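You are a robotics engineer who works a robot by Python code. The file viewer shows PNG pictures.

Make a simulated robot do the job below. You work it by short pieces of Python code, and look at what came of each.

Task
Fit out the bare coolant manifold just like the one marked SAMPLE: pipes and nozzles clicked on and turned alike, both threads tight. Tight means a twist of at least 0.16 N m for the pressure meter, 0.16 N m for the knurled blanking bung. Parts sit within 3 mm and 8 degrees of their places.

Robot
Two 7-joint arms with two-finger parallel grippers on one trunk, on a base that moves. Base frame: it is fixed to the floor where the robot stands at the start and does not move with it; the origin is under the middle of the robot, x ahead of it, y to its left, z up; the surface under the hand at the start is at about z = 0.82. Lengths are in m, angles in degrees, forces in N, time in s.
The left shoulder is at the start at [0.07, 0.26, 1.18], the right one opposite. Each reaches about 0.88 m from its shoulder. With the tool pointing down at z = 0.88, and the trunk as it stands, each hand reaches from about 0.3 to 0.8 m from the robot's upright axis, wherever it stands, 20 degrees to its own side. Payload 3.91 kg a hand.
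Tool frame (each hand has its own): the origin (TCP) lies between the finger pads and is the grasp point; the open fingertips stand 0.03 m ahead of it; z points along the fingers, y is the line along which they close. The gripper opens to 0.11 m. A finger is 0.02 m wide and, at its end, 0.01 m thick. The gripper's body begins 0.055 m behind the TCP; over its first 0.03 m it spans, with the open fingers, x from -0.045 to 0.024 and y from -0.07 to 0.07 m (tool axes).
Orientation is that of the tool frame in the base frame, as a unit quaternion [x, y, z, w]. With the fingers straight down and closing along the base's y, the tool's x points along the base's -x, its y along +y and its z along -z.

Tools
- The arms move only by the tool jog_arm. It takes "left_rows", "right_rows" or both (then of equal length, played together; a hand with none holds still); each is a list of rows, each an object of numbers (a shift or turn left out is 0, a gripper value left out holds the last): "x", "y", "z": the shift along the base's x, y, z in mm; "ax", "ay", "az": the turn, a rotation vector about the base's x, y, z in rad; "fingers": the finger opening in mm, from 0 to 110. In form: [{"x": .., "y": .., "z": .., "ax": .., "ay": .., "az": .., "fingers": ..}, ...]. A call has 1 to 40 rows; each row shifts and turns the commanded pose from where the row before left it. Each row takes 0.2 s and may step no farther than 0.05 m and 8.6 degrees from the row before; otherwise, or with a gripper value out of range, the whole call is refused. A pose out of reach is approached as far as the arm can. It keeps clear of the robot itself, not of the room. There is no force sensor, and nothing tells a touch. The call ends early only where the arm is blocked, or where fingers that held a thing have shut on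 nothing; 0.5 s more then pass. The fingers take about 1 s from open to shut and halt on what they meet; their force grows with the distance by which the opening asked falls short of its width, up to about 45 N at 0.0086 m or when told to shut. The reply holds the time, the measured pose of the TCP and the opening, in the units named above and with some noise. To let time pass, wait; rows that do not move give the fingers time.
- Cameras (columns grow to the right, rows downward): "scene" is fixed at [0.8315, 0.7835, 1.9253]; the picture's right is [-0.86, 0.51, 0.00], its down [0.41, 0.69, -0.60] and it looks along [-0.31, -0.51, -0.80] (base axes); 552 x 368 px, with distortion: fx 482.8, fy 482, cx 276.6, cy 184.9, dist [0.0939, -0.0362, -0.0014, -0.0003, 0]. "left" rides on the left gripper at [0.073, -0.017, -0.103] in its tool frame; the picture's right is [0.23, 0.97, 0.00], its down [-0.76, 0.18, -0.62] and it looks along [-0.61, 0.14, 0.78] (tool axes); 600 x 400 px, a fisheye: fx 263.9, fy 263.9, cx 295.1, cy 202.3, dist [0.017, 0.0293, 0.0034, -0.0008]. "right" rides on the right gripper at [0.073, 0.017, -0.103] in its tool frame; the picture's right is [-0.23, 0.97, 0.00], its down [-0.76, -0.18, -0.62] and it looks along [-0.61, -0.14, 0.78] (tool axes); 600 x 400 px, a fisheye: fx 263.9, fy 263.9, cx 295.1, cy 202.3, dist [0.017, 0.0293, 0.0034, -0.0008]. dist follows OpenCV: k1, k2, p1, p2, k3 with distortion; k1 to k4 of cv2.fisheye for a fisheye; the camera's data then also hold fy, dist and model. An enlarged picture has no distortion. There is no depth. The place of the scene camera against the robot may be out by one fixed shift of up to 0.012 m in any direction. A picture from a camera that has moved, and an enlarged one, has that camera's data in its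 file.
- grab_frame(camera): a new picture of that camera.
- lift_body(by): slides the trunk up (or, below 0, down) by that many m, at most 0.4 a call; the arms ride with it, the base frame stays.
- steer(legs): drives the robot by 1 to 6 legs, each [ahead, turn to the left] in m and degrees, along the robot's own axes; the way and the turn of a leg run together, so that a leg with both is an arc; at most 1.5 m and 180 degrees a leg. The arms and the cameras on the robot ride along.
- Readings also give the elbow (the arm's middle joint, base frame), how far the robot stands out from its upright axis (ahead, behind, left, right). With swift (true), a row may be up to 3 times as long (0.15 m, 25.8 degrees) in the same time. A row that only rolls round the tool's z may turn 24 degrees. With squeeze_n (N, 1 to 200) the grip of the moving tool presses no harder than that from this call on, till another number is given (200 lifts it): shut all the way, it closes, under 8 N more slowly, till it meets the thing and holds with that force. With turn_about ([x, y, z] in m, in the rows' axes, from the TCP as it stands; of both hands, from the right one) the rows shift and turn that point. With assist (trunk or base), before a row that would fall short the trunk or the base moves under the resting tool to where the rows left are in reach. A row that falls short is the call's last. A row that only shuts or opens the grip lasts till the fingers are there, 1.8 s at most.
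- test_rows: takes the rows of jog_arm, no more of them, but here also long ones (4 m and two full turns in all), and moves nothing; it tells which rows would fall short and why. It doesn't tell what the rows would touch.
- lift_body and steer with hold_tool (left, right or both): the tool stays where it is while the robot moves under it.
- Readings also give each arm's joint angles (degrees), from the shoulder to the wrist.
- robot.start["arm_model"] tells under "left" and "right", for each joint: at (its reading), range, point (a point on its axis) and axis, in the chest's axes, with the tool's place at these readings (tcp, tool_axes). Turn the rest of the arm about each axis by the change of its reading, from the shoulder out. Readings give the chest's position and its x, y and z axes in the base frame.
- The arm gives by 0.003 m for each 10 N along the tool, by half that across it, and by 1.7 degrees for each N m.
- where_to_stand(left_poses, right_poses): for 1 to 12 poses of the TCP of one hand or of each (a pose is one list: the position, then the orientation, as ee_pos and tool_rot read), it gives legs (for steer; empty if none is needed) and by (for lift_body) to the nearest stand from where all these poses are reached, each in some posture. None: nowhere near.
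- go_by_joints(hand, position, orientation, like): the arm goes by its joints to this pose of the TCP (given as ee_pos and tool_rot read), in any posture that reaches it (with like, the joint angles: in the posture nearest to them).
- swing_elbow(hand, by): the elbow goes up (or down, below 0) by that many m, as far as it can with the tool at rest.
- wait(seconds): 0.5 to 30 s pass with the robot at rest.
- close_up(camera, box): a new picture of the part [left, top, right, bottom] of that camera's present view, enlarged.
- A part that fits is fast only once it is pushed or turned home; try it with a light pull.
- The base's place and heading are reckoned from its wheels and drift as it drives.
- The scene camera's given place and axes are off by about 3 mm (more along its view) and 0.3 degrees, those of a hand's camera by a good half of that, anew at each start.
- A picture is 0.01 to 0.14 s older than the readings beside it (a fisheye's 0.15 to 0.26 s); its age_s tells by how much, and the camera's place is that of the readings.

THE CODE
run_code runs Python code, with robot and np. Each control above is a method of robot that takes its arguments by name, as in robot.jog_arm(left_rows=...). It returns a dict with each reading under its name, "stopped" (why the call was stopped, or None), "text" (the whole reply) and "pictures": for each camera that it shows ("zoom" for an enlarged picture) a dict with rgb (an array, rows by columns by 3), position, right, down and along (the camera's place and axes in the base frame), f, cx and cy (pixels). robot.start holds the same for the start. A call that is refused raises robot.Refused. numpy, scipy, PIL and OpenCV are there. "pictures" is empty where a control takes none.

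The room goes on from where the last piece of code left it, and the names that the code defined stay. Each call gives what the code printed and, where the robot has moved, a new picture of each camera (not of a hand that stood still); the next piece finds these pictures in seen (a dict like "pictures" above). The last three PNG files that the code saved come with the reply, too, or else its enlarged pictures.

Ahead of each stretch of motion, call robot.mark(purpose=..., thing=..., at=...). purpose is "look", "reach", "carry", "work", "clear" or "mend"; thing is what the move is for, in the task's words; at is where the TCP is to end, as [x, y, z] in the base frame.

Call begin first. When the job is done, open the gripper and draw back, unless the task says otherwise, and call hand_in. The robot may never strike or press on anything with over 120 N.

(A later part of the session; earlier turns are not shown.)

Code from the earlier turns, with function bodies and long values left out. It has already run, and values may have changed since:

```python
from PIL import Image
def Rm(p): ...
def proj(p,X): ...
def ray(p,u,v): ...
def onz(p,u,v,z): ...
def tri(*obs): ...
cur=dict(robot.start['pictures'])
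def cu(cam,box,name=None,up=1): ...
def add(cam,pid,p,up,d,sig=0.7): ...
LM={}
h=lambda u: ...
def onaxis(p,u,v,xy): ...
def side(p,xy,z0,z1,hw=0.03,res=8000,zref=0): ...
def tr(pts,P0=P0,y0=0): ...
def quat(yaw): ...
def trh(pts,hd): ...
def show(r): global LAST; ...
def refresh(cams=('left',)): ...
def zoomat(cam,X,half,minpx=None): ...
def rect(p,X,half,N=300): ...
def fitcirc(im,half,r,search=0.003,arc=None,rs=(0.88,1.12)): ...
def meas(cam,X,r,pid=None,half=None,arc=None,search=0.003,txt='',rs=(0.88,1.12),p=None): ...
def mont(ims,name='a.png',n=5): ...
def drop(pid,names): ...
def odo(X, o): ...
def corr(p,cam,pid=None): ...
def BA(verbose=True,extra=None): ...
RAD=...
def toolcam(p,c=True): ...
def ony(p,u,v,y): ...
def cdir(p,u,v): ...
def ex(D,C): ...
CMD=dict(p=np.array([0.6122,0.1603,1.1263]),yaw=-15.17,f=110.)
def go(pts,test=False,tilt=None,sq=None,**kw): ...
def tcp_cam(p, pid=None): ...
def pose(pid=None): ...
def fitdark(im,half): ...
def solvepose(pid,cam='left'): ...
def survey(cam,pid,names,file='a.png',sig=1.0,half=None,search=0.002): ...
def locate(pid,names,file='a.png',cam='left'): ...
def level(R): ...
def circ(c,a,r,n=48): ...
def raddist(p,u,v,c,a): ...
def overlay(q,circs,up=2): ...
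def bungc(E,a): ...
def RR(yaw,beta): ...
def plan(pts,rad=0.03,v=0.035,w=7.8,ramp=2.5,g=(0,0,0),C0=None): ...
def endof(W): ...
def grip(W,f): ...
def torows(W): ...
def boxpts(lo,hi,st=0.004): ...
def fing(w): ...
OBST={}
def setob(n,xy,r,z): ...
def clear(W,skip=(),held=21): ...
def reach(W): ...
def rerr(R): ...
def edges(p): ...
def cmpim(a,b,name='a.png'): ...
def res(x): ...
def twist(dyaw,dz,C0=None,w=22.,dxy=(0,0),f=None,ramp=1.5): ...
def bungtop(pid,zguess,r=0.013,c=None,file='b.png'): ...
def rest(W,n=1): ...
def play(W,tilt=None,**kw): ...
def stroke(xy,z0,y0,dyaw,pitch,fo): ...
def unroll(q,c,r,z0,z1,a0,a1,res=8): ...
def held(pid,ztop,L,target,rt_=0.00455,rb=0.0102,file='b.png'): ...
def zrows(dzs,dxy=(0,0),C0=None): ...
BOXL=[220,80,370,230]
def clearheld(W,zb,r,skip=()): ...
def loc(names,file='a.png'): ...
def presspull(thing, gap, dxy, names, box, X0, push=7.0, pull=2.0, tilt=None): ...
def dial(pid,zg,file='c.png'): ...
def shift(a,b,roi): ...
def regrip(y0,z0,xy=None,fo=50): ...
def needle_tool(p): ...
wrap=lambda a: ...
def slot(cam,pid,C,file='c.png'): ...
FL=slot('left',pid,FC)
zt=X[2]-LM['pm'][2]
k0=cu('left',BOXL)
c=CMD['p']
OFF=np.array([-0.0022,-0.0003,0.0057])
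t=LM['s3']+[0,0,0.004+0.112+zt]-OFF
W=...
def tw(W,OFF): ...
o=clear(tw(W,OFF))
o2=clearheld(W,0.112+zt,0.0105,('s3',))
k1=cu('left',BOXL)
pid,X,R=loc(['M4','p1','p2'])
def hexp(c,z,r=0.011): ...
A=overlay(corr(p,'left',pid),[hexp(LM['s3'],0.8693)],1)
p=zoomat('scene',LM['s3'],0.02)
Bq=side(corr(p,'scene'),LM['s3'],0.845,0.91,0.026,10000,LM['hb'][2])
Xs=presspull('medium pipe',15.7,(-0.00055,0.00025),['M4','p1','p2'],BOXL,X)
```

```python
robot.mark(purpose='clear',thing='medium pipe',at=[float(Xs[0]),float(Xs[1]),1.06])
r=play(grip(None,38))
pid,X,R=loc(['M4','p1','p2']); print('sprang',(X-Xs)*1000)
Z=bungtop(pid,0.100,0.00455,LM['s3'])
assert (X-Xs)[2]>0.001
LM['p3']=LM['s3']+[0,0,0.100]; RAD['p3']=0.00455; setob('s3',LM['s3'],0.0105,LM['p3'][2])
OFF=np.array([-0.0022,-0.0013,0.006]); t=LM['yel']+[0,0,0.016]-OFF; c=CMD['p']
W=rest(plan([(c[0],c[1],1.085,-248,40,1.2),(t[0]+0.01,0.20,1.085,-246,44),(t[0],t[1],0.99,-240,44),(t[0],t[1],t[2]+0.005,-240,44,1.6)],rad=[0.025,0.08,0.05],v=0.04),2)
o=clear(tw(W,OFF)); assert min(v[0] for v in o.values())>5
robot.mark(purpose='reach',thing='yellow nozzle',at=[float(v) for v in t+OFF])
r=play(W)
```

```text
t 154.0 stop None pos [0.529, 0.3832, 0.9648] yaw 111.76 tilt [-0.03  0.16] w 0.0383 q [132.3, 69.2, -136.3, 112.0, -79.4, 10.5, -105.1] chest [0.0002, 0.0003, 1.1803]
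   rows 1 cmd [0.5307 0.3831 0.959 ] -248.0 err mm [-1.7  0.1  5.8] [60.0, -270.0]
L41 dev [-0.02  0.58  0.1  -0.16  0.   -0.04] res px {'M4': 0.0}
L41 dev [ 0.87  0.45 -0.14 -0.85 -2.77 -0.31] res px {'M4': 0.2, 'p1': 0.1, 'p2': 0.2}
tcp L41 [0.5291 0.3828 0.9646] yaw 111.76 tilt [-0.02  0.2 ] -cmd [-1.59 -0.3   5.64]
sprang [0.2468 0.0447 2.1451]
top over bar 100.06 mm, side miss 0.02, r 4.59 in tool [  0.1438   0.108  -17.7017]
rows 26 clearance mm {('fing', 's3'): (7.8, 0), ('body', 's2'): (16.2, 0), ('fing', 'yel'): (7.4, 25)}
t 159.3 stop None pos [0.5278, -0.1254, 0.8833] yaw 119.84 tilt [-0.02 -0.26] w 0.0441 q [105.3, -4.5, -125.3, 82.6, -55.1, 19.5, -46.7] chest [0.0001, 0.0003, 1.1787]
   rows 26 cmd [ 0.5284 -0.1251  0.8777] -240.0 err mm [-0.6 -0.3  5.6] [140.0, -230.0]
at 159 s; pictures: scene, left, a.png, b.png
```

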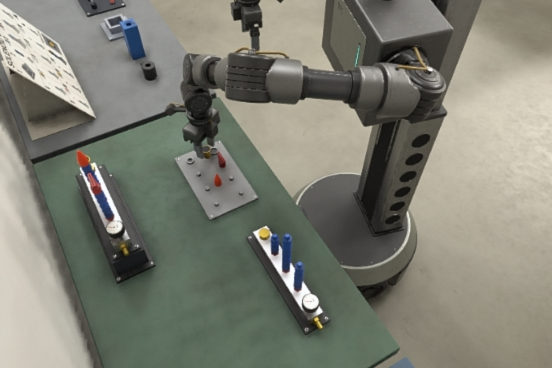

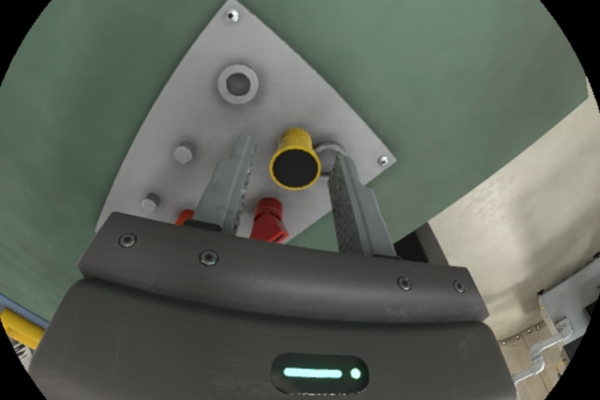

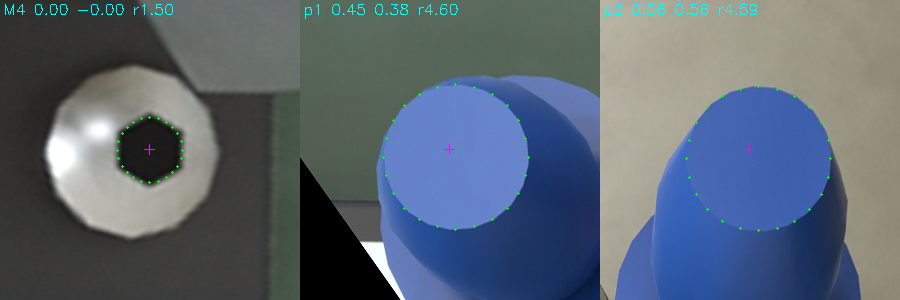

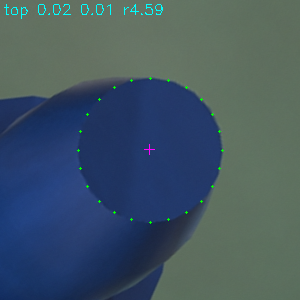

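```python
pid,X,R=loc(['T1','T2','yel']); print('yel in tool',R.T@(LM['yel']-X)*1000)
d=LM['yel']-(X+R@[0,-0.00025,0.016]); assert np.linalg.norm(d[:2])<0.003; c=CMD['p']+[d[0],d[1],0]; dz=d[2]
W=np.array([np.r_[c+[0,0,dz*0.6],-240,39,0],np.r_[c+[0,0,dz],-240,33,0],np.r_[c+[0,0,dz],-240,0,0]])
r=play(W,tilt=level(R)*0.5)
pid,X,R=loc(['T1','T2']); zt=X[2]-LM['yel'][2]
T,B=held(pid,zt,0.0342,LM['yel'],rt_=0.0125,rb=0.0105); BOXN=[245,110,345,210]; k0=cu('left',BOXN,'c',2)
```

```text
L42 dev [ 0.44 -0.64  0.41  0.14  0.38 -0.5 ] res px {'T1': 0.1, 'T2': 0.1}
L42 dev [ 0.62 -0.28  0.37  1.62 -0.51 -0.78] res px {'T1': 1.0, 'T2': 0.4, 'yel': 1.4}
tcp L42 [ 0.527  -0.1264  0.8834] yaw 119.72 tilt [ 0.04 -0.18] -cmd [-1.43 -1.37  5.76]
yel in tool [-0.5056  0.6164 20.758 ]
t 160.5 stop None pos [0.5273, -0.1259, 0.8782] yaw 119.84 tilt [-0.02 -0.26] w 0.0257 q [104.7, -4.5, -125.5, 82.5, -55.0, 19.0, -46.7] chest [-0.0, 0.0002, 1.1787]
   rows 3 cmd [ 0.5274 -0.1251  0.8729] -240.0 err mm [-0.1 -0.8  5.3] [140.0, -230.0]
L43 dev [ 0.06 -0.87  0.39  0.02 -0.62  0.91] res px {'T1': 0.1, 'T2': 0.1}
L43 dev [ 0.06 -0.87  0.39  0.02 -0.61  0.9 ] res px {'T1': 0.1, 'T2': 0.1}
tcp L43 [ 0.5264 -0.1264  0.8784] yaw 119.77 tilt [-0.08 -0.04] -cmd [-1.06 -1.32  5.46]
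top in tool [ 0.42 -0.24 15.7 ] foot in tool [ 0.   -0.19 49.9 ] top-target [ 0.53 -0.28  0.  ] foot-target [  0.24   0.03 -34.2 ]
c (600, 600, 3) f 1504.3 300.1 554.3
at 161 s; pictures: scene, left, a.png, b.png, c.png
```

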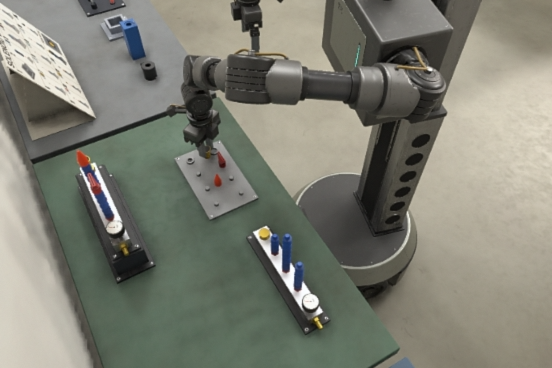

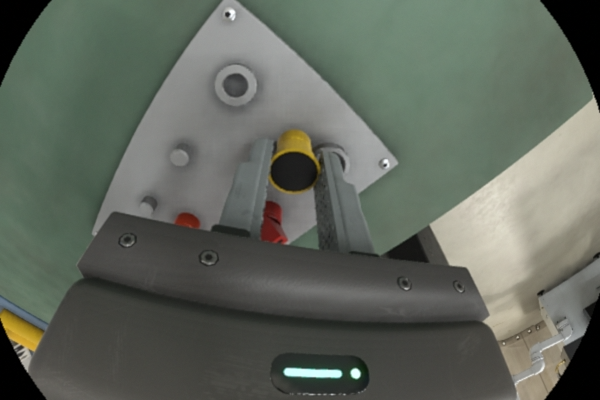

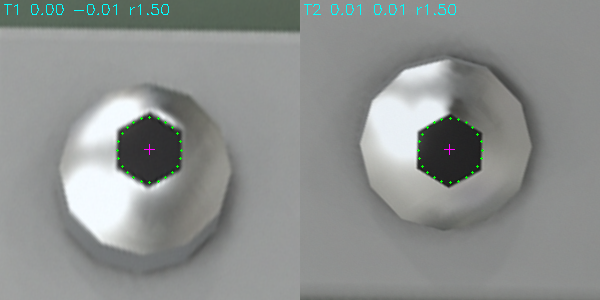

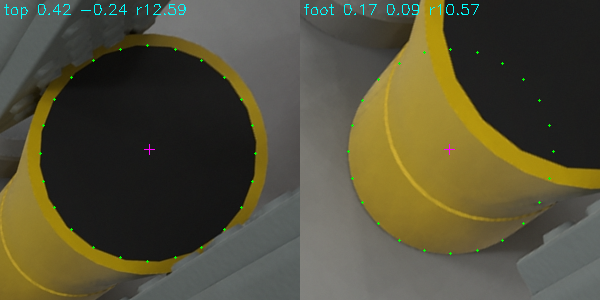

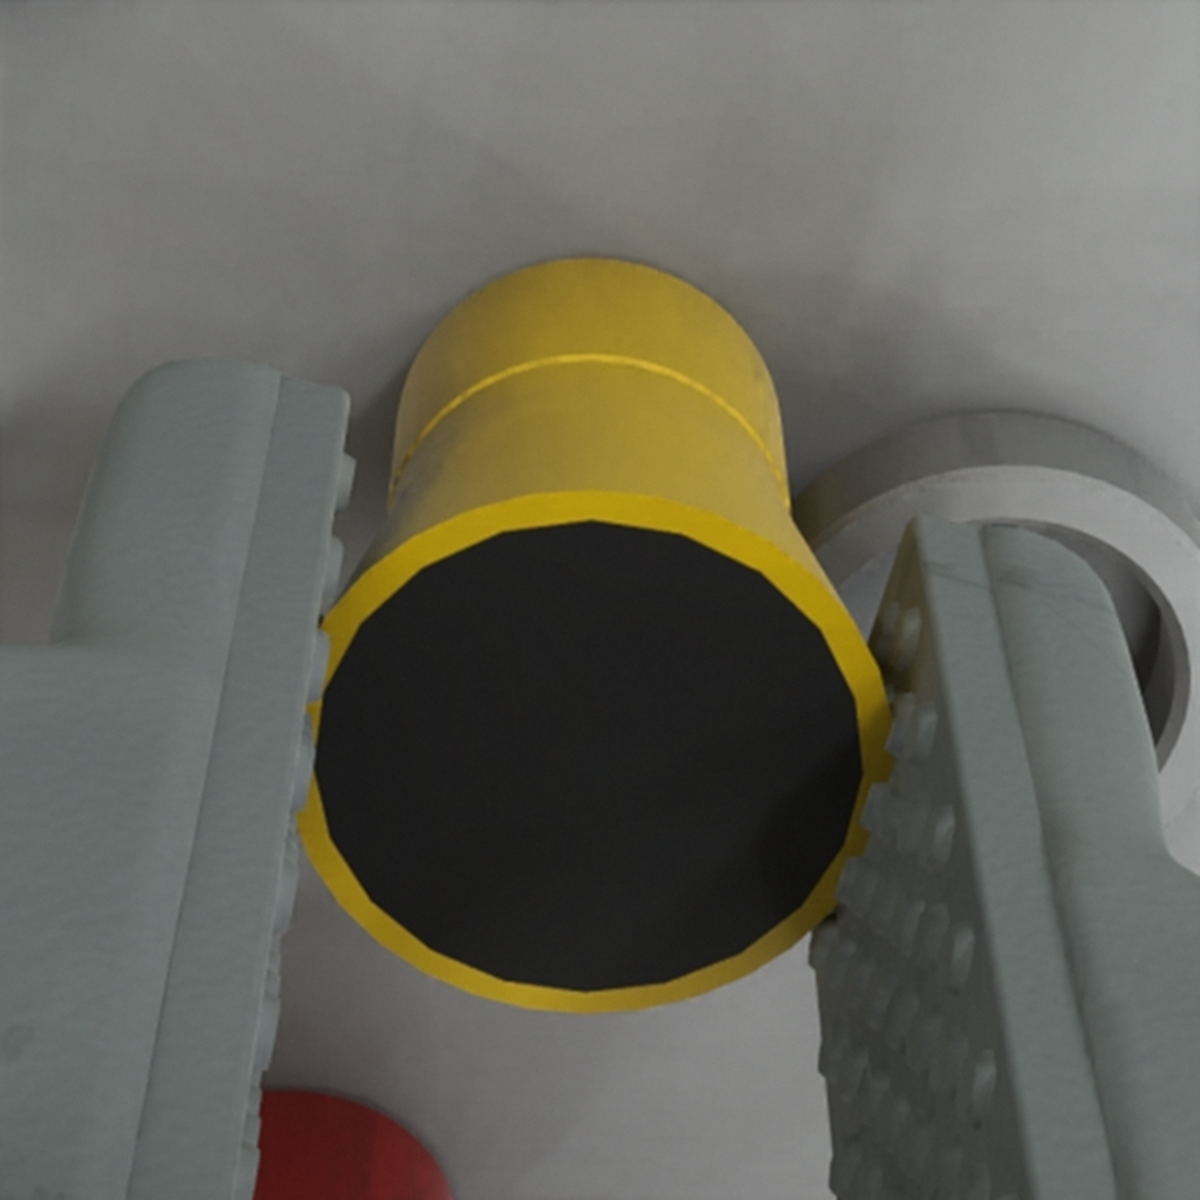

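```python
OBST.pop('yel'); c=CMD['p']; OFF=np.array([-0.0015,-0.0005,0.0056]); t=LM['p1']+[0,0,0.004+0.0342+zt]-OFF
W=rest(plan([(c[0],c[1],0.96,-240,0,1.8),(t[0],t[1]-0.06,1.018,-240,0,1.1),(t[0],t[1],1.018,-240,0,1.4),(t[0],t[1],t[2],-240,0,2.5)],rad=[0.04,0.03,0.022],v=0.04),2)
o=clear(tw(W,OFF),held=28); o2=clearheld(W,0.0342+zt,0.0105,('s1',)); clear(tw(zrows([-16],C0=endof(W)),OFF))
assert min([v[0] for v in o.values()]+list(o2.values()))>8
robot.mark(purpose='carry',thing='yellow nozzle',at=[float(v) for v in t+OFF-[0,0,0.016]])
r=play(W)
refresh(('left','scene','right')); k1=cu('left',BOXN); cmpim(k0,k1,'b.png')
```

```text
rows 21 clearance mm {}
held clearance {'flat': 26.8}
rows 1 clearance mm {('fing', 's1'): (7.9, 0), ('body', 's2'): (16.0, 0)}
t 164.8 stop None pos [0.5268, 0.2726, 0.9956] yaw 119.84 tilt [ 0.1  -0.06] w 0.0257 q [131.1, 54.2, -133.0, 120.0, -71.9, 15.5, -75.6] chest [-0.0001, 0.0001, 1.1787]
   rows 21 cmd [0.5285 0.273  0.9906] -240.0 err mm [-1.7 -0.4  5. ] [90.0, -240.0]
None (600, 600, 3) f 1504.3 300.1 554.3
at 165 s; pictures: scene, left, b.png
```

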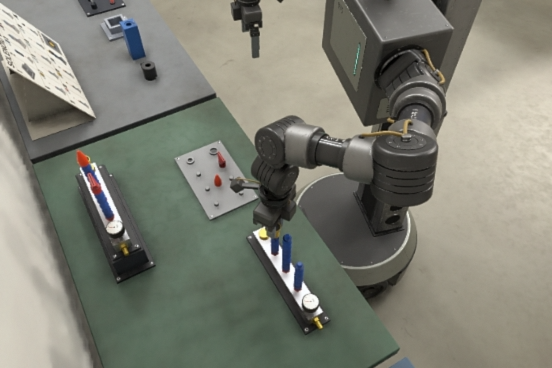

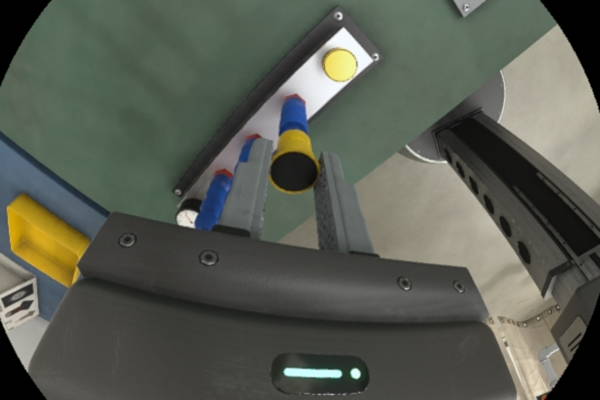

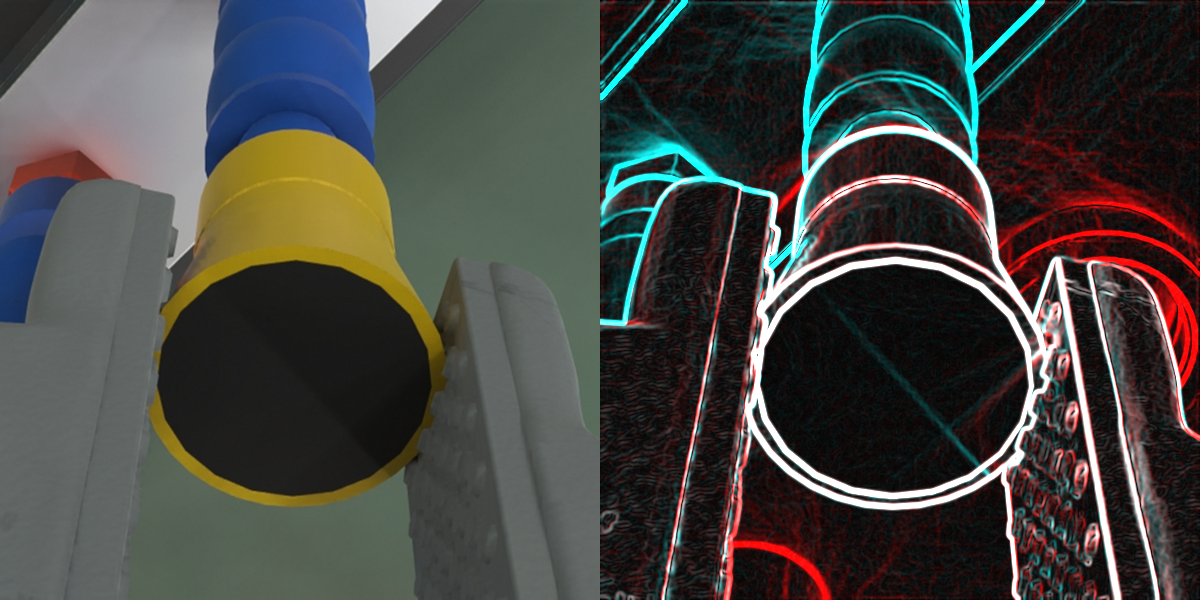

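```python
NM=['M1','M2','M4','T3']
pid,X,R=loc(NM)
T,B=held(pid,zt,0.0342,LM['p1'],rt_=0.0125,rb=0.0105)
def checkflange(pid,P):
    p=zoomat('left',P,0.02); A=overlay(corr(p,'left',pid),[circ(P-[0,0,0.012],[0,0,1],0.0100)],1)
    p=zoomat('scene',P,0.02); Bq=side(corr(p,'scene'),P,P[2]-0.035,P[2]+0.03,0.026,10000,P[2])
    Image.fromarray(np.hstack([A,Bq[:600]])).save('c.png')
checkflange(pid,LM['p1'])
```

```text
L44 dev [ 0.83 -0.4  -0.73 -0.7  -1.24 -0.42] res px {'M1': 0.2, 'M2': 0.3, 'M4': 0.2, 'T3': 0.2}
L44 dev [ 0.82 -0.39 -0.73 -0.67 -1.23 -0.42] res px {'M1': 0.3, 'M2': 0.4, 'M4': 0.2, 'T3': 0.2}
tcp L44 [0.5259 0.2719 0.9952] yaw 119.76 tilt [0.14 0.2 ] -cmd [-2.62 -1.13  4.6 ]
top in tool [ 0.4  -0.25 15.7 ] foot in tool [ 0.06 -0.19 49.9 ] top-target [-0.66 -0.8  37.2 ] foot-target [-0.8  -0.41  3.  ]
at 165 s; pictures: a.png, b.png, c.png
```

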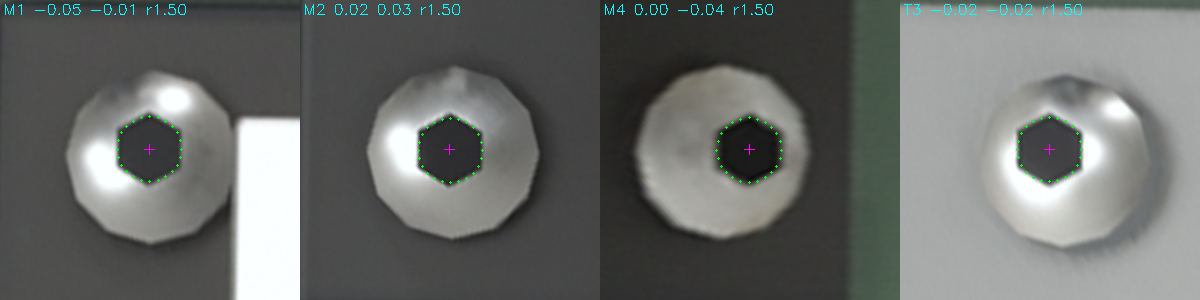

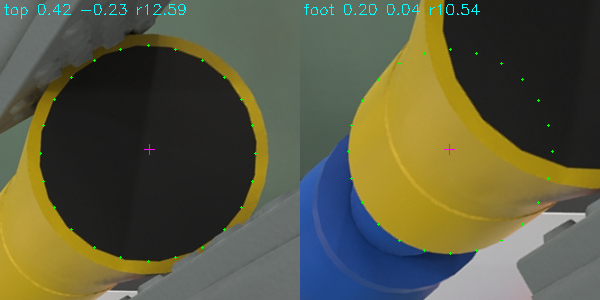

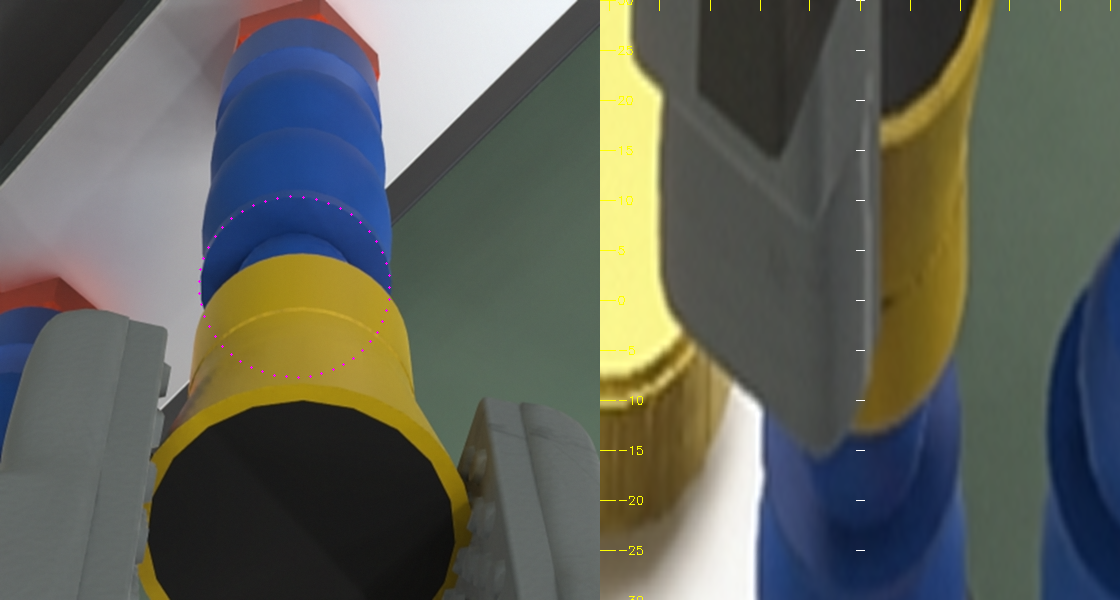

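```python
Xs=presspull('yellow nozzle',15.0,(0.00065,0.00035),['M2','M4','T3'],BOXN,X)
```

```text
None (600, 600, 3) f 1504.3 300.1 554.3
t 166.7 stop None pos [0.5277, 0.2721, 0.9798] yaw 119.84 tilt [0.53 0.22] w 0.0257 q [128.7, 54.4, -133.2, 119.8, -70.8, 13.2, -75.6] chest [-0.0012, -0.001, 1.1796]
   rows 9 cmd [0.5292 0.2734 0.9686] -240.0 err mm [-1.5 -1.3 11.2] [90.0, -240.0]
L45 dev [ 0.25 -0.99 -0.23 -0.02 -0.86  0.36] res px {'M2': 0.2, 'M4': 0.1, 'T3': 0.1}
L45 dev [ 0.27 -1.01 -0.22 -0.05 -0.89  0.3 ] res px {'M2': 0.2, 'M4': 0.2, 'T3': 0.2}
tcp L45 [0.5264 0.272  0.9803] yaw 119.77 tilt [0.36 0.34] -cmd [-2.74 -1.37 11.65]
moved [  0.5211   0.1042 -14.9441] seat -15.0
None (600, 600, 3) f 1504.3 300.1 554.3
t 167.8 stop None pos [0.5282, 0.2724, 0.9798] yaw 119.74 tilt [-0.2   0.12] w 0.0257 q [128.7, 54.5, -133.0, 119.7, -71.0, 13.8, -75.8] chest [-0.0, 0.0013, 1.1808]
   rows 5 cmd [0.5292 0.2734 0.9777] -240.0 err mm [-1.  -1.   2.1] [90.0, -240.0]
L46 dev [ 1.02 -0.11 -0.22 -0.14  0.74 -0.97] res px {'M2': 0.0, 'M4': 0.1, 'T3': 0.1}
L46 dev [ 1.03 -0.12 -0.22 -0.15  0.73 -0.98] res px {'M2': 0.0, 'M4': 0.1, 'T3': 0.1}
tcp L46 [0.5268 0.2724 0.9803] yaw 119.74 tilt [-0.05  0.08] -cmd [-2.39 -1.02  2.66]
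pull moved [0.3536 0.3545 0.0619]
None (600, 600, 3) f 1504.3 300.1 554.3
at 168 s; pictures: scene, left, b.png, a.png, c.png
```

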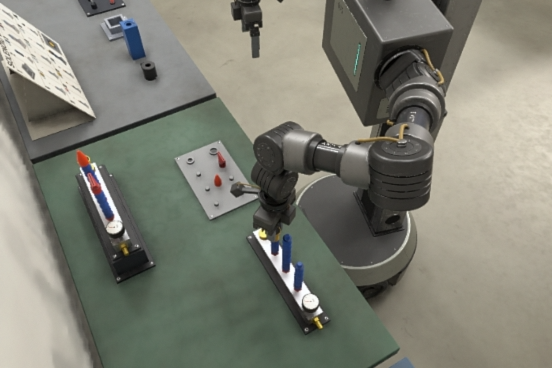

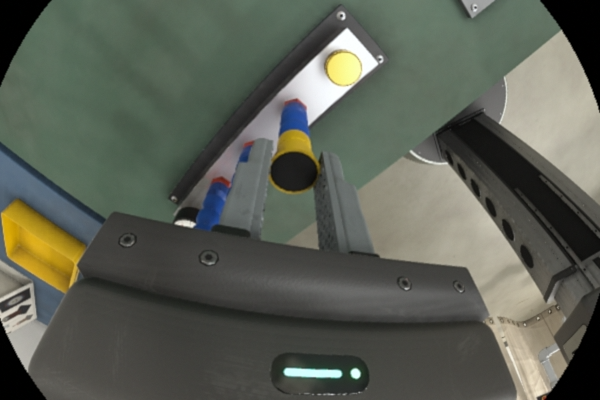

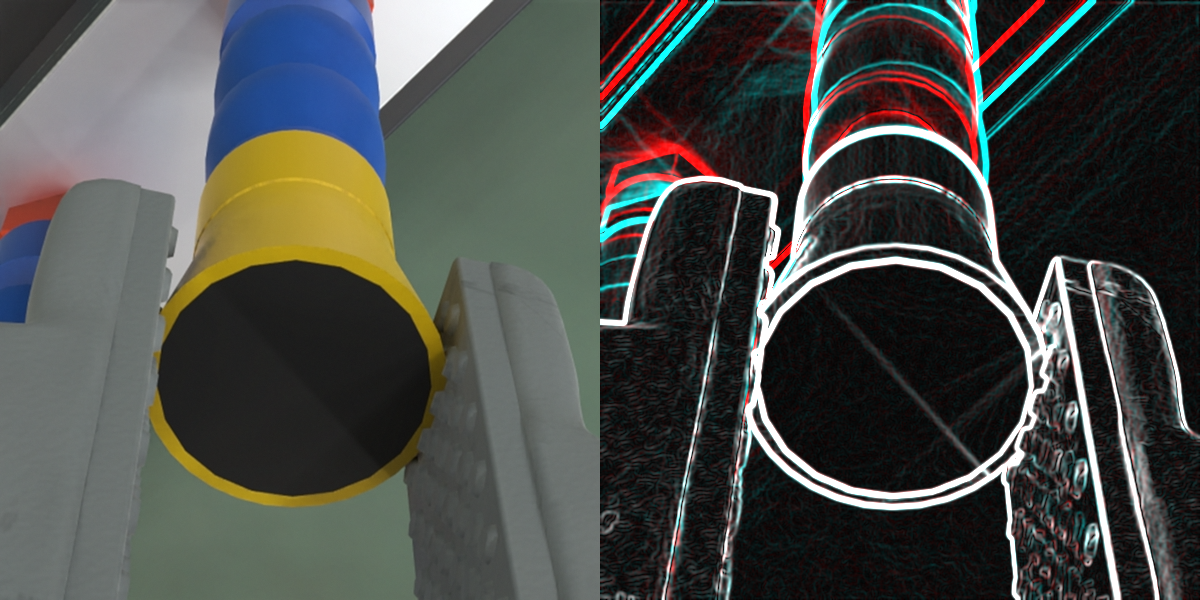

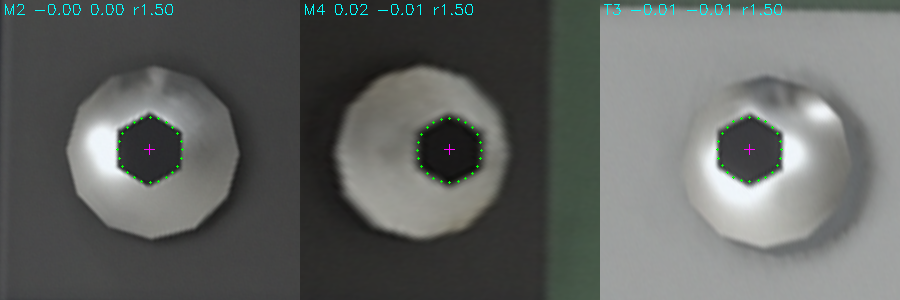

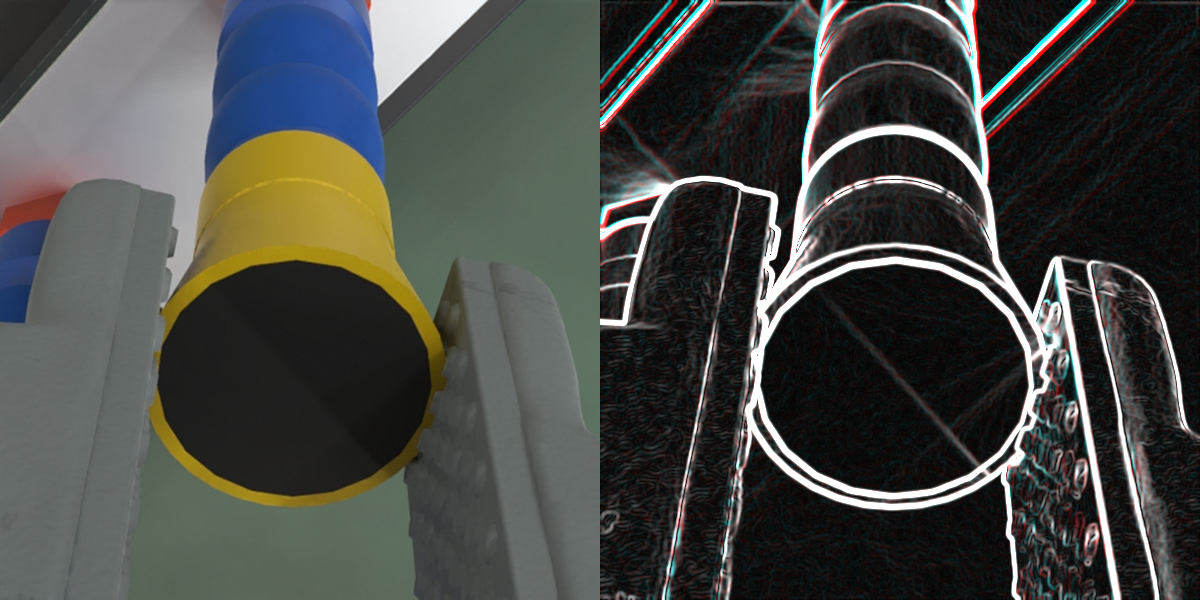

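```python
robot.mark(purpose='clear',thing='yellow nozzle',at=[float(Xs[0]),float(Xs[1]),1.02])
r=play(grip(None,40))
pid,X,R=loc(['M2','M4','T3']); print('sprang',(X-Xs)*1000)
Z=bungtop(pid,0.082,0.0125,LM['s1'])
assert (X-Xs)[2]>0.001
setob('s1',LM['s1'],0.014,Z[2]); FC=FL[0]
OFF=np.array([-0.0018,-0.0013,0.0053]); t=FC-[0,0,0.009]-OFF; c=CMD['p']
W=rest(plan([(c[0],c[1],1.03,-240,40,1.3),(t[0],t[1],0.97,-271,38),(t[0],t[1],t[2]+0.005,-271,38,1.6)],rad=[0.03,0.045],v=0.04),2)
o=clear(tw(W,OFF),skip=('flat',)); assert min(v[0] for v in o.values())>4
robot.mark(purpose='reach',thing='flat red nozzle',at=[float(v) for v in t+OFF])
r=play(W)
```

```text
t 168.4 stop None pos [0.5285, 0.2725, 0.982] yaw 119.74 tilt [-0.2   0.12] w 0.04 q [129.0, 54.4, -132.9, 119.4, -71.1, 14.1, -76.1] chest [-0.0, 0.0008, 1.181]
   rows 1 cmd [0.5292 0.2734 0.9777] -240.0 err mm [-0.7 -0.9  4.3] [90.0, -240.0]
L47 dev [ 0.14 -0.46  0.84  0.35  0.44  0.17] res px {'M2': 0.3, 'M4': 0.2, 'T3': 0.3}
L47 dev [ 0.13 -0.45  0.84  0.37  0.46  0.19] res px {'M2': 0.3, 'M4': 0.2, 'T3': 0.3}
tcp L47 [0.5282 0.2719 0.9818] yaw 119.74 tilt [-0.14  0.05] -cmd [-0.98 -1.49  4.18]
sprang [ 1.4066 -0.4703  1.5165]
top over bar 81.65 mm, side miss 0.25, r 12.66 in tool [-1.0397  0.9046 17.8928]
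rows 19 clearance mm {('fing', 's1'): (6.0, 0), ('fing', 'tray'): (7.9, 16), ('fing', 'table'): (15.9, 16)}
t 172.3 stop None pos [0.5038, -0.0748, 0.8658] yaw 89.19 tilt [0.08 0.24] w 0.0367 q [103.7, 3.0, -123.5, 95.8, -56.4, 10.5, -73.9] chest [0.0013, -0.0007, 1.18]
   rows 19 cmd [ 0.5046 -0.0712  0.8609] -271.0 err mm [-0.8 -3.6  4.9] [110.0, -250.0]
at 172 s; pictures: scene, left, a.png, b.png
```

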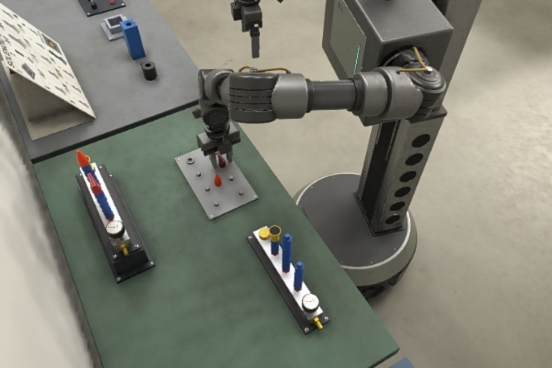

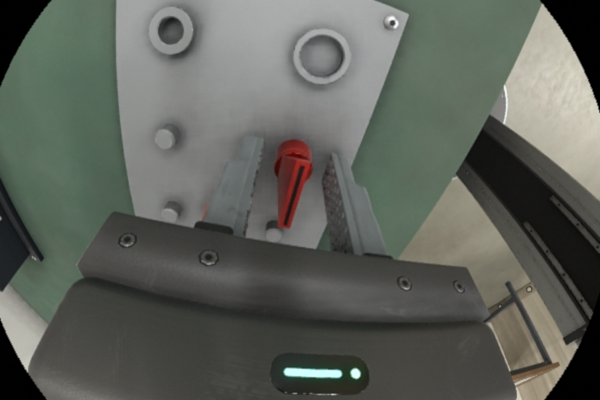

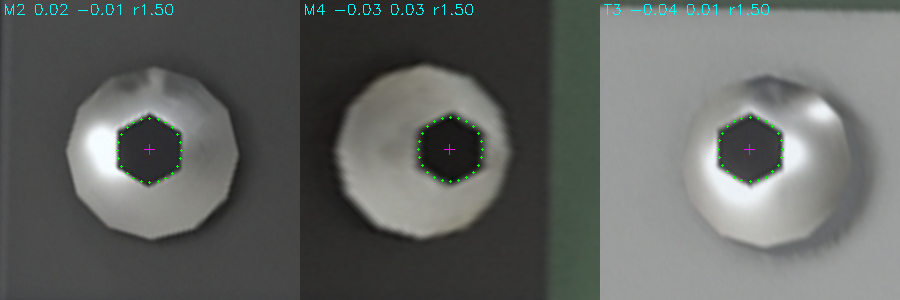

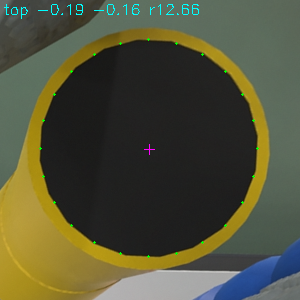

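```python
pid,X,R=loc(['T1','peg1'])
Y,a=slot('left',pid,FC); print('slot-FC',(Y-FC)*1000,'in tool',R.T@(Y-X)*1000)
B,r2,im2,p2,uv2=meas('left',FC-[0,0,0.042],0.0105,pid,txt='foot',arc=(-78-75,-78+75),search=0.0015,rs=(0.98,1.02)); mont([im2],'b.png'); print((B-FC)*1000,R.T@(B-X)*1000)
```

```text
L48 dev [ 0.2   0.23  0.1  -0.03  0.02  0.03] res px {'T1': 0.0}
L48 dev [-0.13  0.94 -0.76 -0.48  0.56 -1.11] res px {'T1': 0.1, 'peg1': 0.2}
tcp L48 [ 0.5027 -0.0734  0.8659] yaw 89.08 tilt [-0.04  0.3 ] -cmd [-1.9  -2.2   4.94]
slot [ 0.503  -0.0722  0.8702] angle 88.97 len 36.2
slot-FC [0.2559 0.2821 0.    ] in tool [-1.208  -0.3372 -4.3567]
[  0.1512   0.2932 -42.    ] [-0.9945 -0.2628 37.6428]
at 172 s; pictures: a.png, c.png, b.png
```

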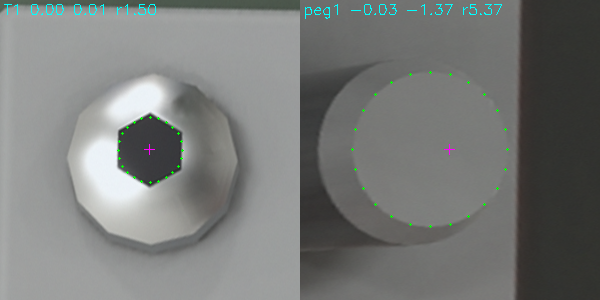

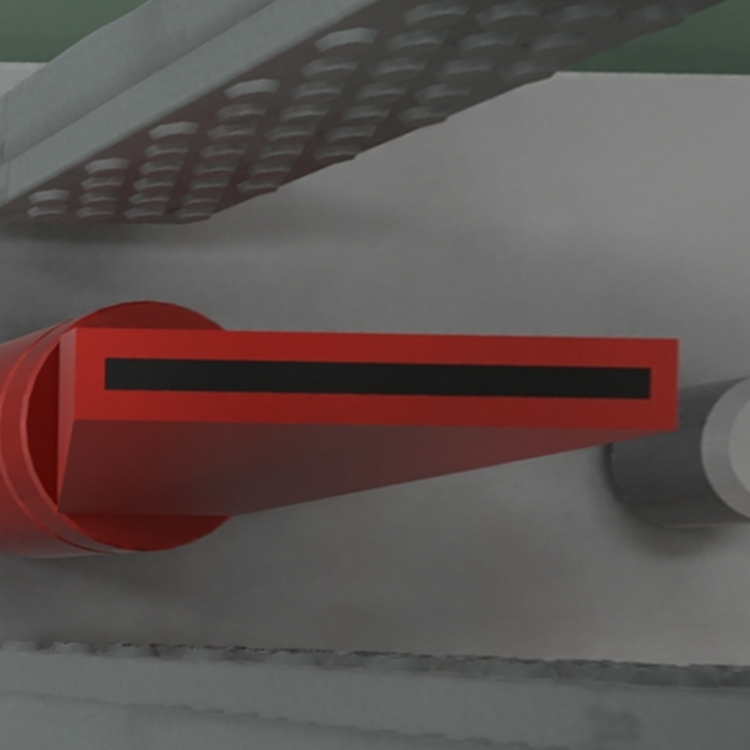

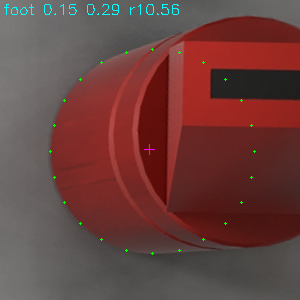

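```python
c=CMD['p']+R@np.array([-0.001,0,0]); dz=-0.0048
W=np.array([np.r_[c+[0,0,dz*0.6],-271,32,0],np.r_[c+[0,0,dz],-271,26,0],np.r_[c+[0,0,dz],-271,0,0]])
r=play(W,tilt=level(R)*0.4)
assert 0.017<r['left_gripper_width']<0.022
pid,X,R=loc(['T1'])
def slot_tool():
    p=cu('left',[230,120,360,240]); return p
k0=slot_tool(); Y,a=slot('left',pid,FC); print('in tool',R.T@(Y-X)*1000); zt=-0.0092
OBST.pop('flat'); c=CMD['p']; OFF=np.array([-0.0018,-0.0006,0.005]); t=LM['p3']+[0,0,0.004+0.042+zt]-OFF
W=rest(plan([(c[0],c[1],0.96,-271,0,1.7),(t[0],t[1]-0.15,1.085,-271,0,1.1),(t[0],t[1],1.085,-271,0,1.2),(t[0],t[1],t[2],-271,0,2)],rad=[0.045,0.07,0.035],v=0.04),2)
o=clear(tw(W,OFF)); o2=clearheld(W,0.042+zt,0.02,('s3',))
assert min([v[0] for k,v in o.items() if k[1] not in('tray','table','s3')]+list(o2.values())+[99])>8
robot.mark(purpose='carry',thing='flat red nozzle',at=[float(v) for v in t+OFF-[0,0,0.016]])
r=play(W)
refresh(('left','scene','right')); k1=slot_tool(); cmpim(k0,k1,'b.png')
```

```text
t 173.8 stop None pos [0.5021, -0.0714, 0.8611] yaw 89.19 tilt [-0.24 -0.24] w 0.0195 q [103.2, 3.5, -123.7, 96.0, -55.9, 10.0, -74.2] chest [0.0014, -0.0006, 1.18]
   rows 3 cmd [ 0.5046 -0.0702  0.8561] -271.0 err mm [-2.5 -1.2  5. ] [110.0, -250.0]
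L49 dev [ 0.38  0.03 -0.15  0.01  0.04  0.03] res px {'T1': 0.0}
L49 dev [ 0.36  0.03 -0.14  0.01  0.04  0.03] res px {'T1': 0.0}
tcp L49 [ 0.5021 -0.0719  0.8609] yaw 89.08 tilt [-0.12 -0.19] -cmd [-2.48 -1.72  4.77]
None (600, 600, 3) f 1157.1 300.3 404.9
slot [ 0.5017 -0.0719  0.8702] angle 88.95 len 36.2
in tool [-0.0272  0.4056 -9.3197]
rows 26 clearance mm {('fing', 'table'): (15.3, 0), ('fing', 'tray'): (7.3, 0), ('fing', 's3'): (6.8, 23)}
held clearance {'s2': 24.3}
t 179.1 stop None pos [0.5297, 0.3827, 1.0201] yaw 89.03 tilt [ 0.08 -0.08] w 0.0195 q [146.6, 64.6, -146.7, 112.1, -79.1, 18.2, -127.8] chest [0.0012, -0.0004, 1.1804]
   rows 26 cmd [0.5308 0.3831 1.0141] -271.0 err mm [-1.1 -0.4  6. ] [40.0, -300.0]
None (600, 600, 3) f 1157.1 300.3 404.9
at 179 s; pictures: scene, left, a.png, c.png, b.png
```

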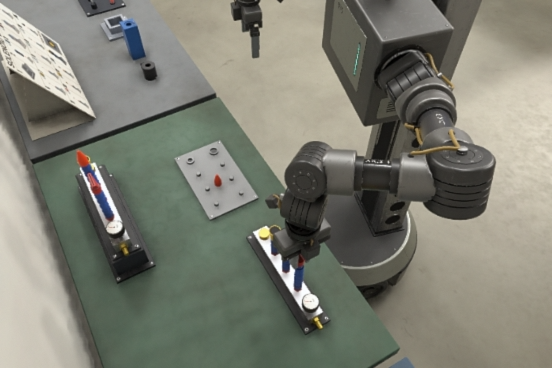

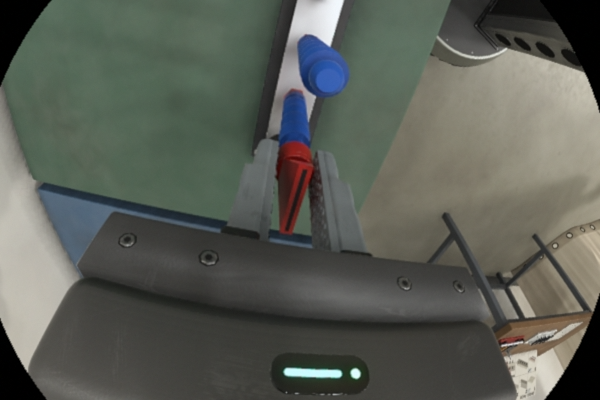

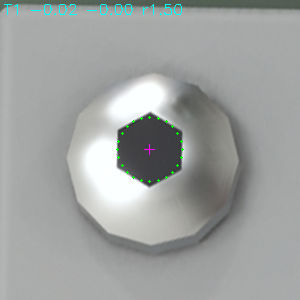

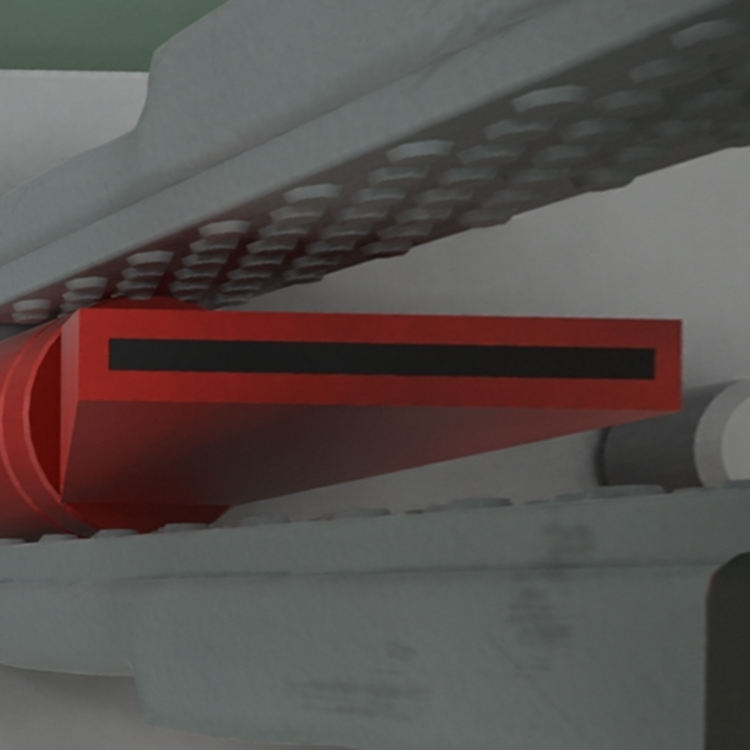

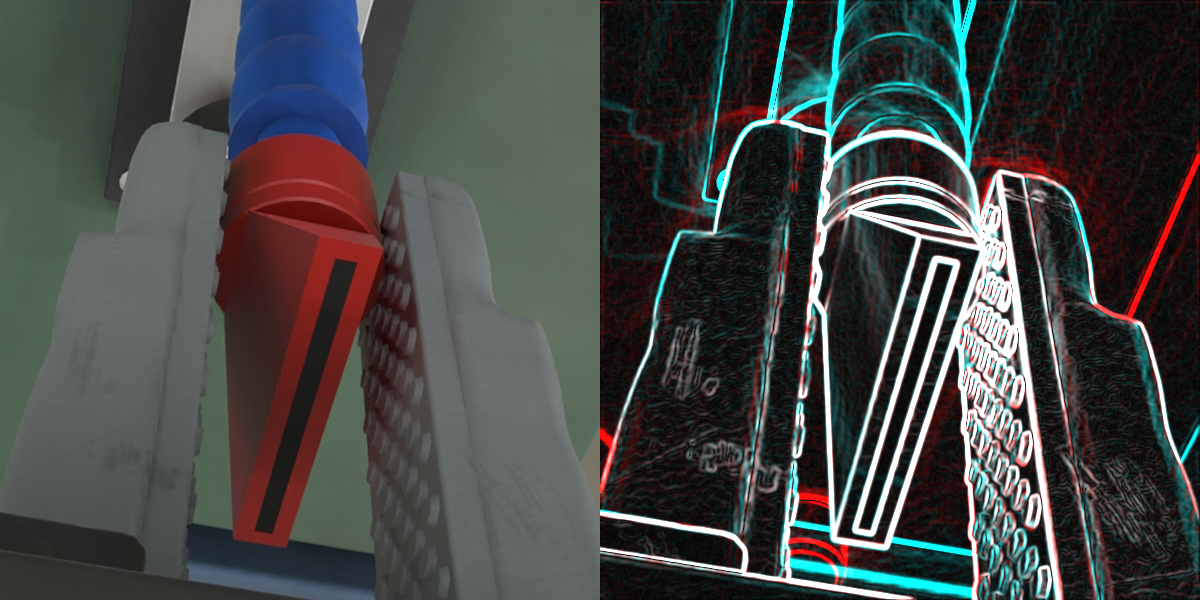

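```python
def locarcs(pid,arcs):
    ims=[]
    for n,C,r_ in arcs:
        LM[n]=np.array(C); o=corr(cur['left'],'left',pid)['position']-C; az=np.degrees(np.arctan2(o[1],o[0]))
        Y,rr,im,p,uv=meas('left',C,r_,pid,txt=n,arc=(az-70,az+70),search=0.0012,rs=(0.99,1.01)); drop(pid,[n]); add('left',pid,p,1,{n:uv},1.5); ims.append(im)
    solvepose(pid); return ims
pid,X,R=loc(['p2'])
p=zoomat('left',LM['s3']-[0,0,0.012],0.02); Image.fromarray(overlay(corr(p,'left',pid),[hexp(LM['s3'],0.8693),circ(LM['s3']-[0,0,0.012],[0,0,1],0.0105)],2)).save('b.png'); ph_=p
p=zoomat('left',LM['p3'],0.02); A=overlay(corr(p,'left',pid),[circ(LM['p3']-[0,0,0.012],[0,0,1],0.0100)],1)
checkflange(pid,LM['p3'])
```

```text
L50 dev [ 0.64 -0.41 -0.29  0.05  0.06  0.02] res px {'p2': 0.0}
tcp L50 [0.5292 0.3821 1.0194] yaw 89.00 tilt [ 0.19 -0.05] -cmd [-1.61 -1.08  5.28]
at 179 s; pictures: a.png, b.png, c.png
```

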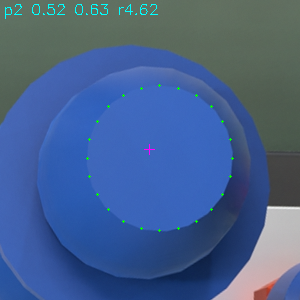

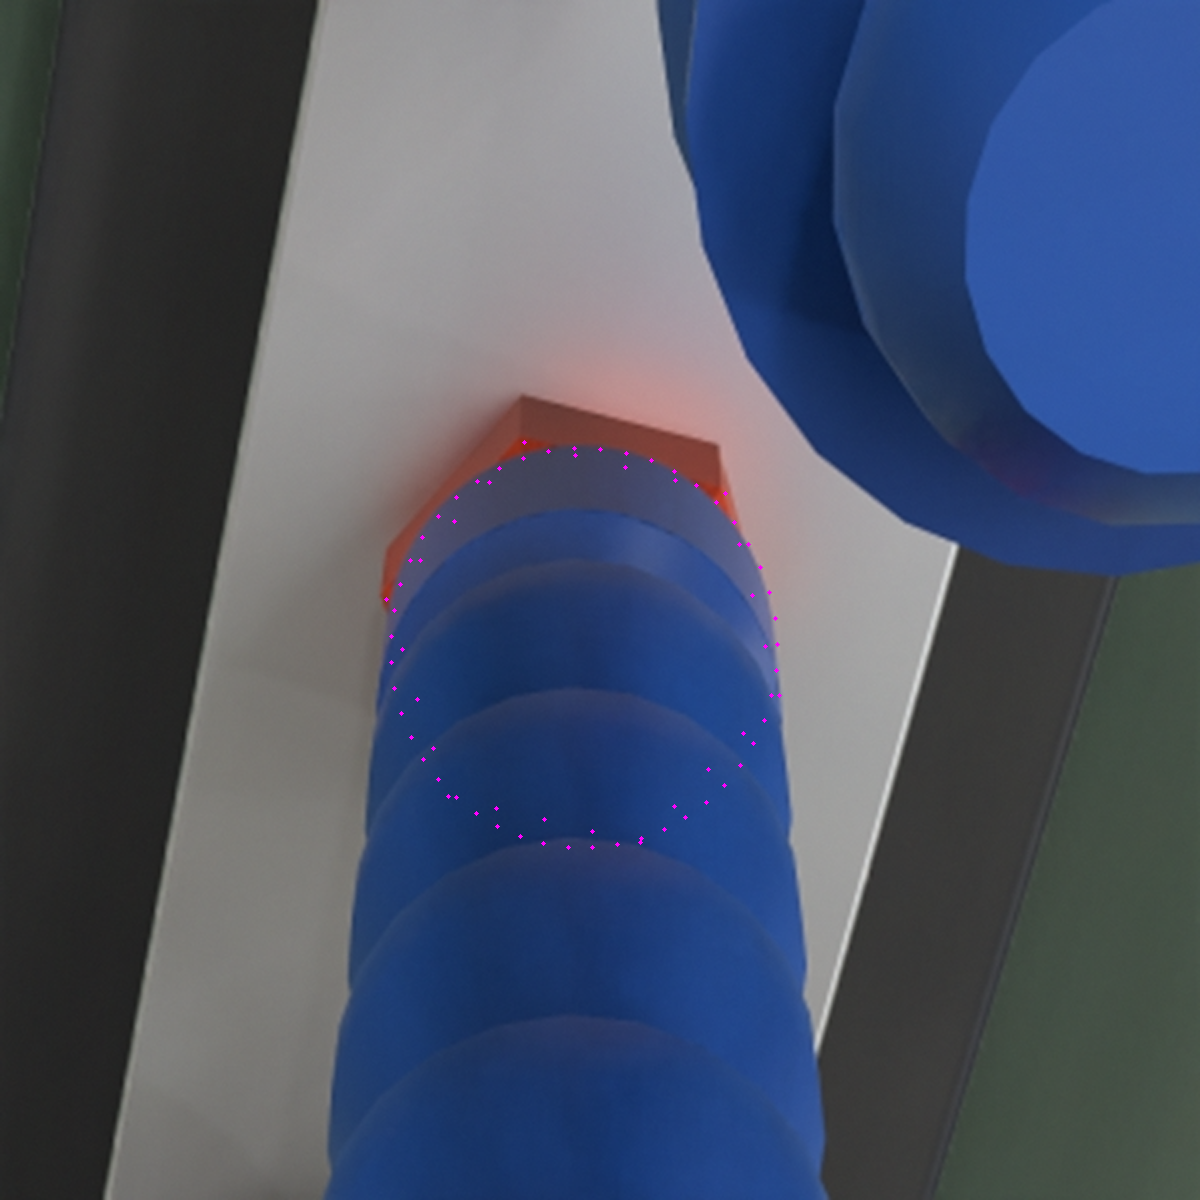

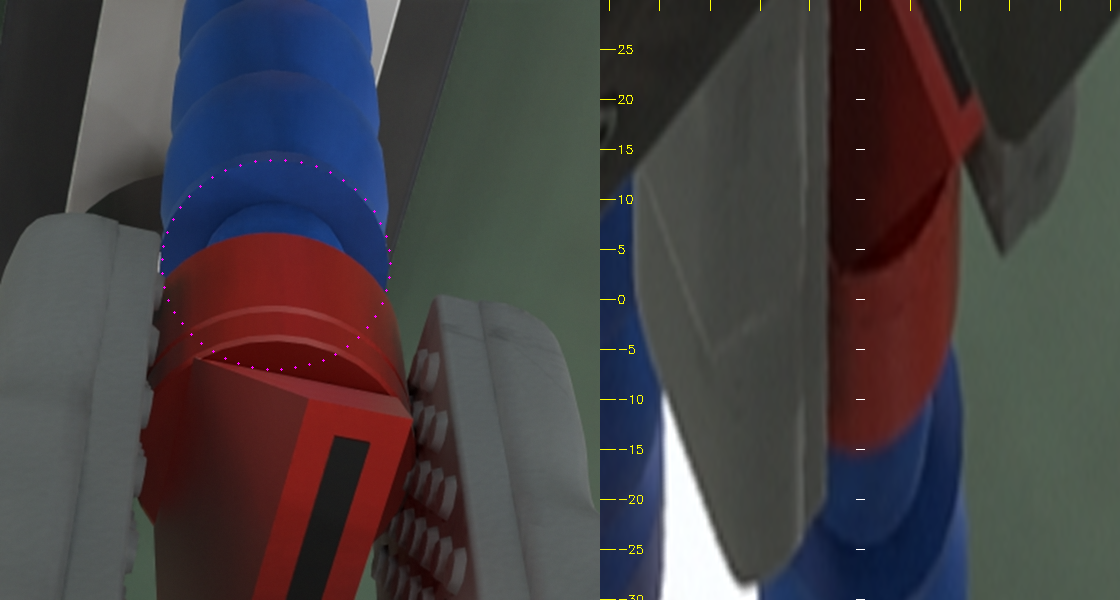

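```python
ims=locarcs(pid,[('a3',LM['s3']-[0,0,0.012],0.0105),('f3a',LM['p3']-[0,0,0.012],0.0100)]); X,R=pose(pid)
B,r2,im2,p2,uv2=meas('left',X+R@[0,0,0.0328],0.0105,pid,txt='foot',arc=(-78-70,-78+70),search=0.0012,rs=(0.99,1.01)); mont(ims+[im2],'b.png'); print('foot-target',(B-LM['p3'])*1000,R.T@(B-X)*1000)
Y,a=slot('left',pid,X+R@[0,0,-0.0092]); print('top-target',(Y-LM['p3'])*1000); d=LM['hm']-LM['hb']; print('bar',np.degrees(np.arctan2(d[1],d[0])))
```

```text
L50 dev [ 0.69 -0.86  0.44 -0.87  0.69  0.11] res px {'p2': 0.1, 'a3': 0.3, 'f3a': 0.1}
tcp L50 [0.529  0.3822 1.0186] yaw 89.02 tilt [ 0.15 -0.01] -cmd [-1.78 -0.92  4.49]
foot-target [ 0.3084 -0.4724  3.4949] [ 0.1411 -0.2024 32.8005]
slot [0.5286 0.3824 1.0278] angle 88.91 len 36.0
top-target [-0.4033 -0.1938 45.4948]
bar 88.97229304894962
at 179 s; pictures: b.png, c.png
```

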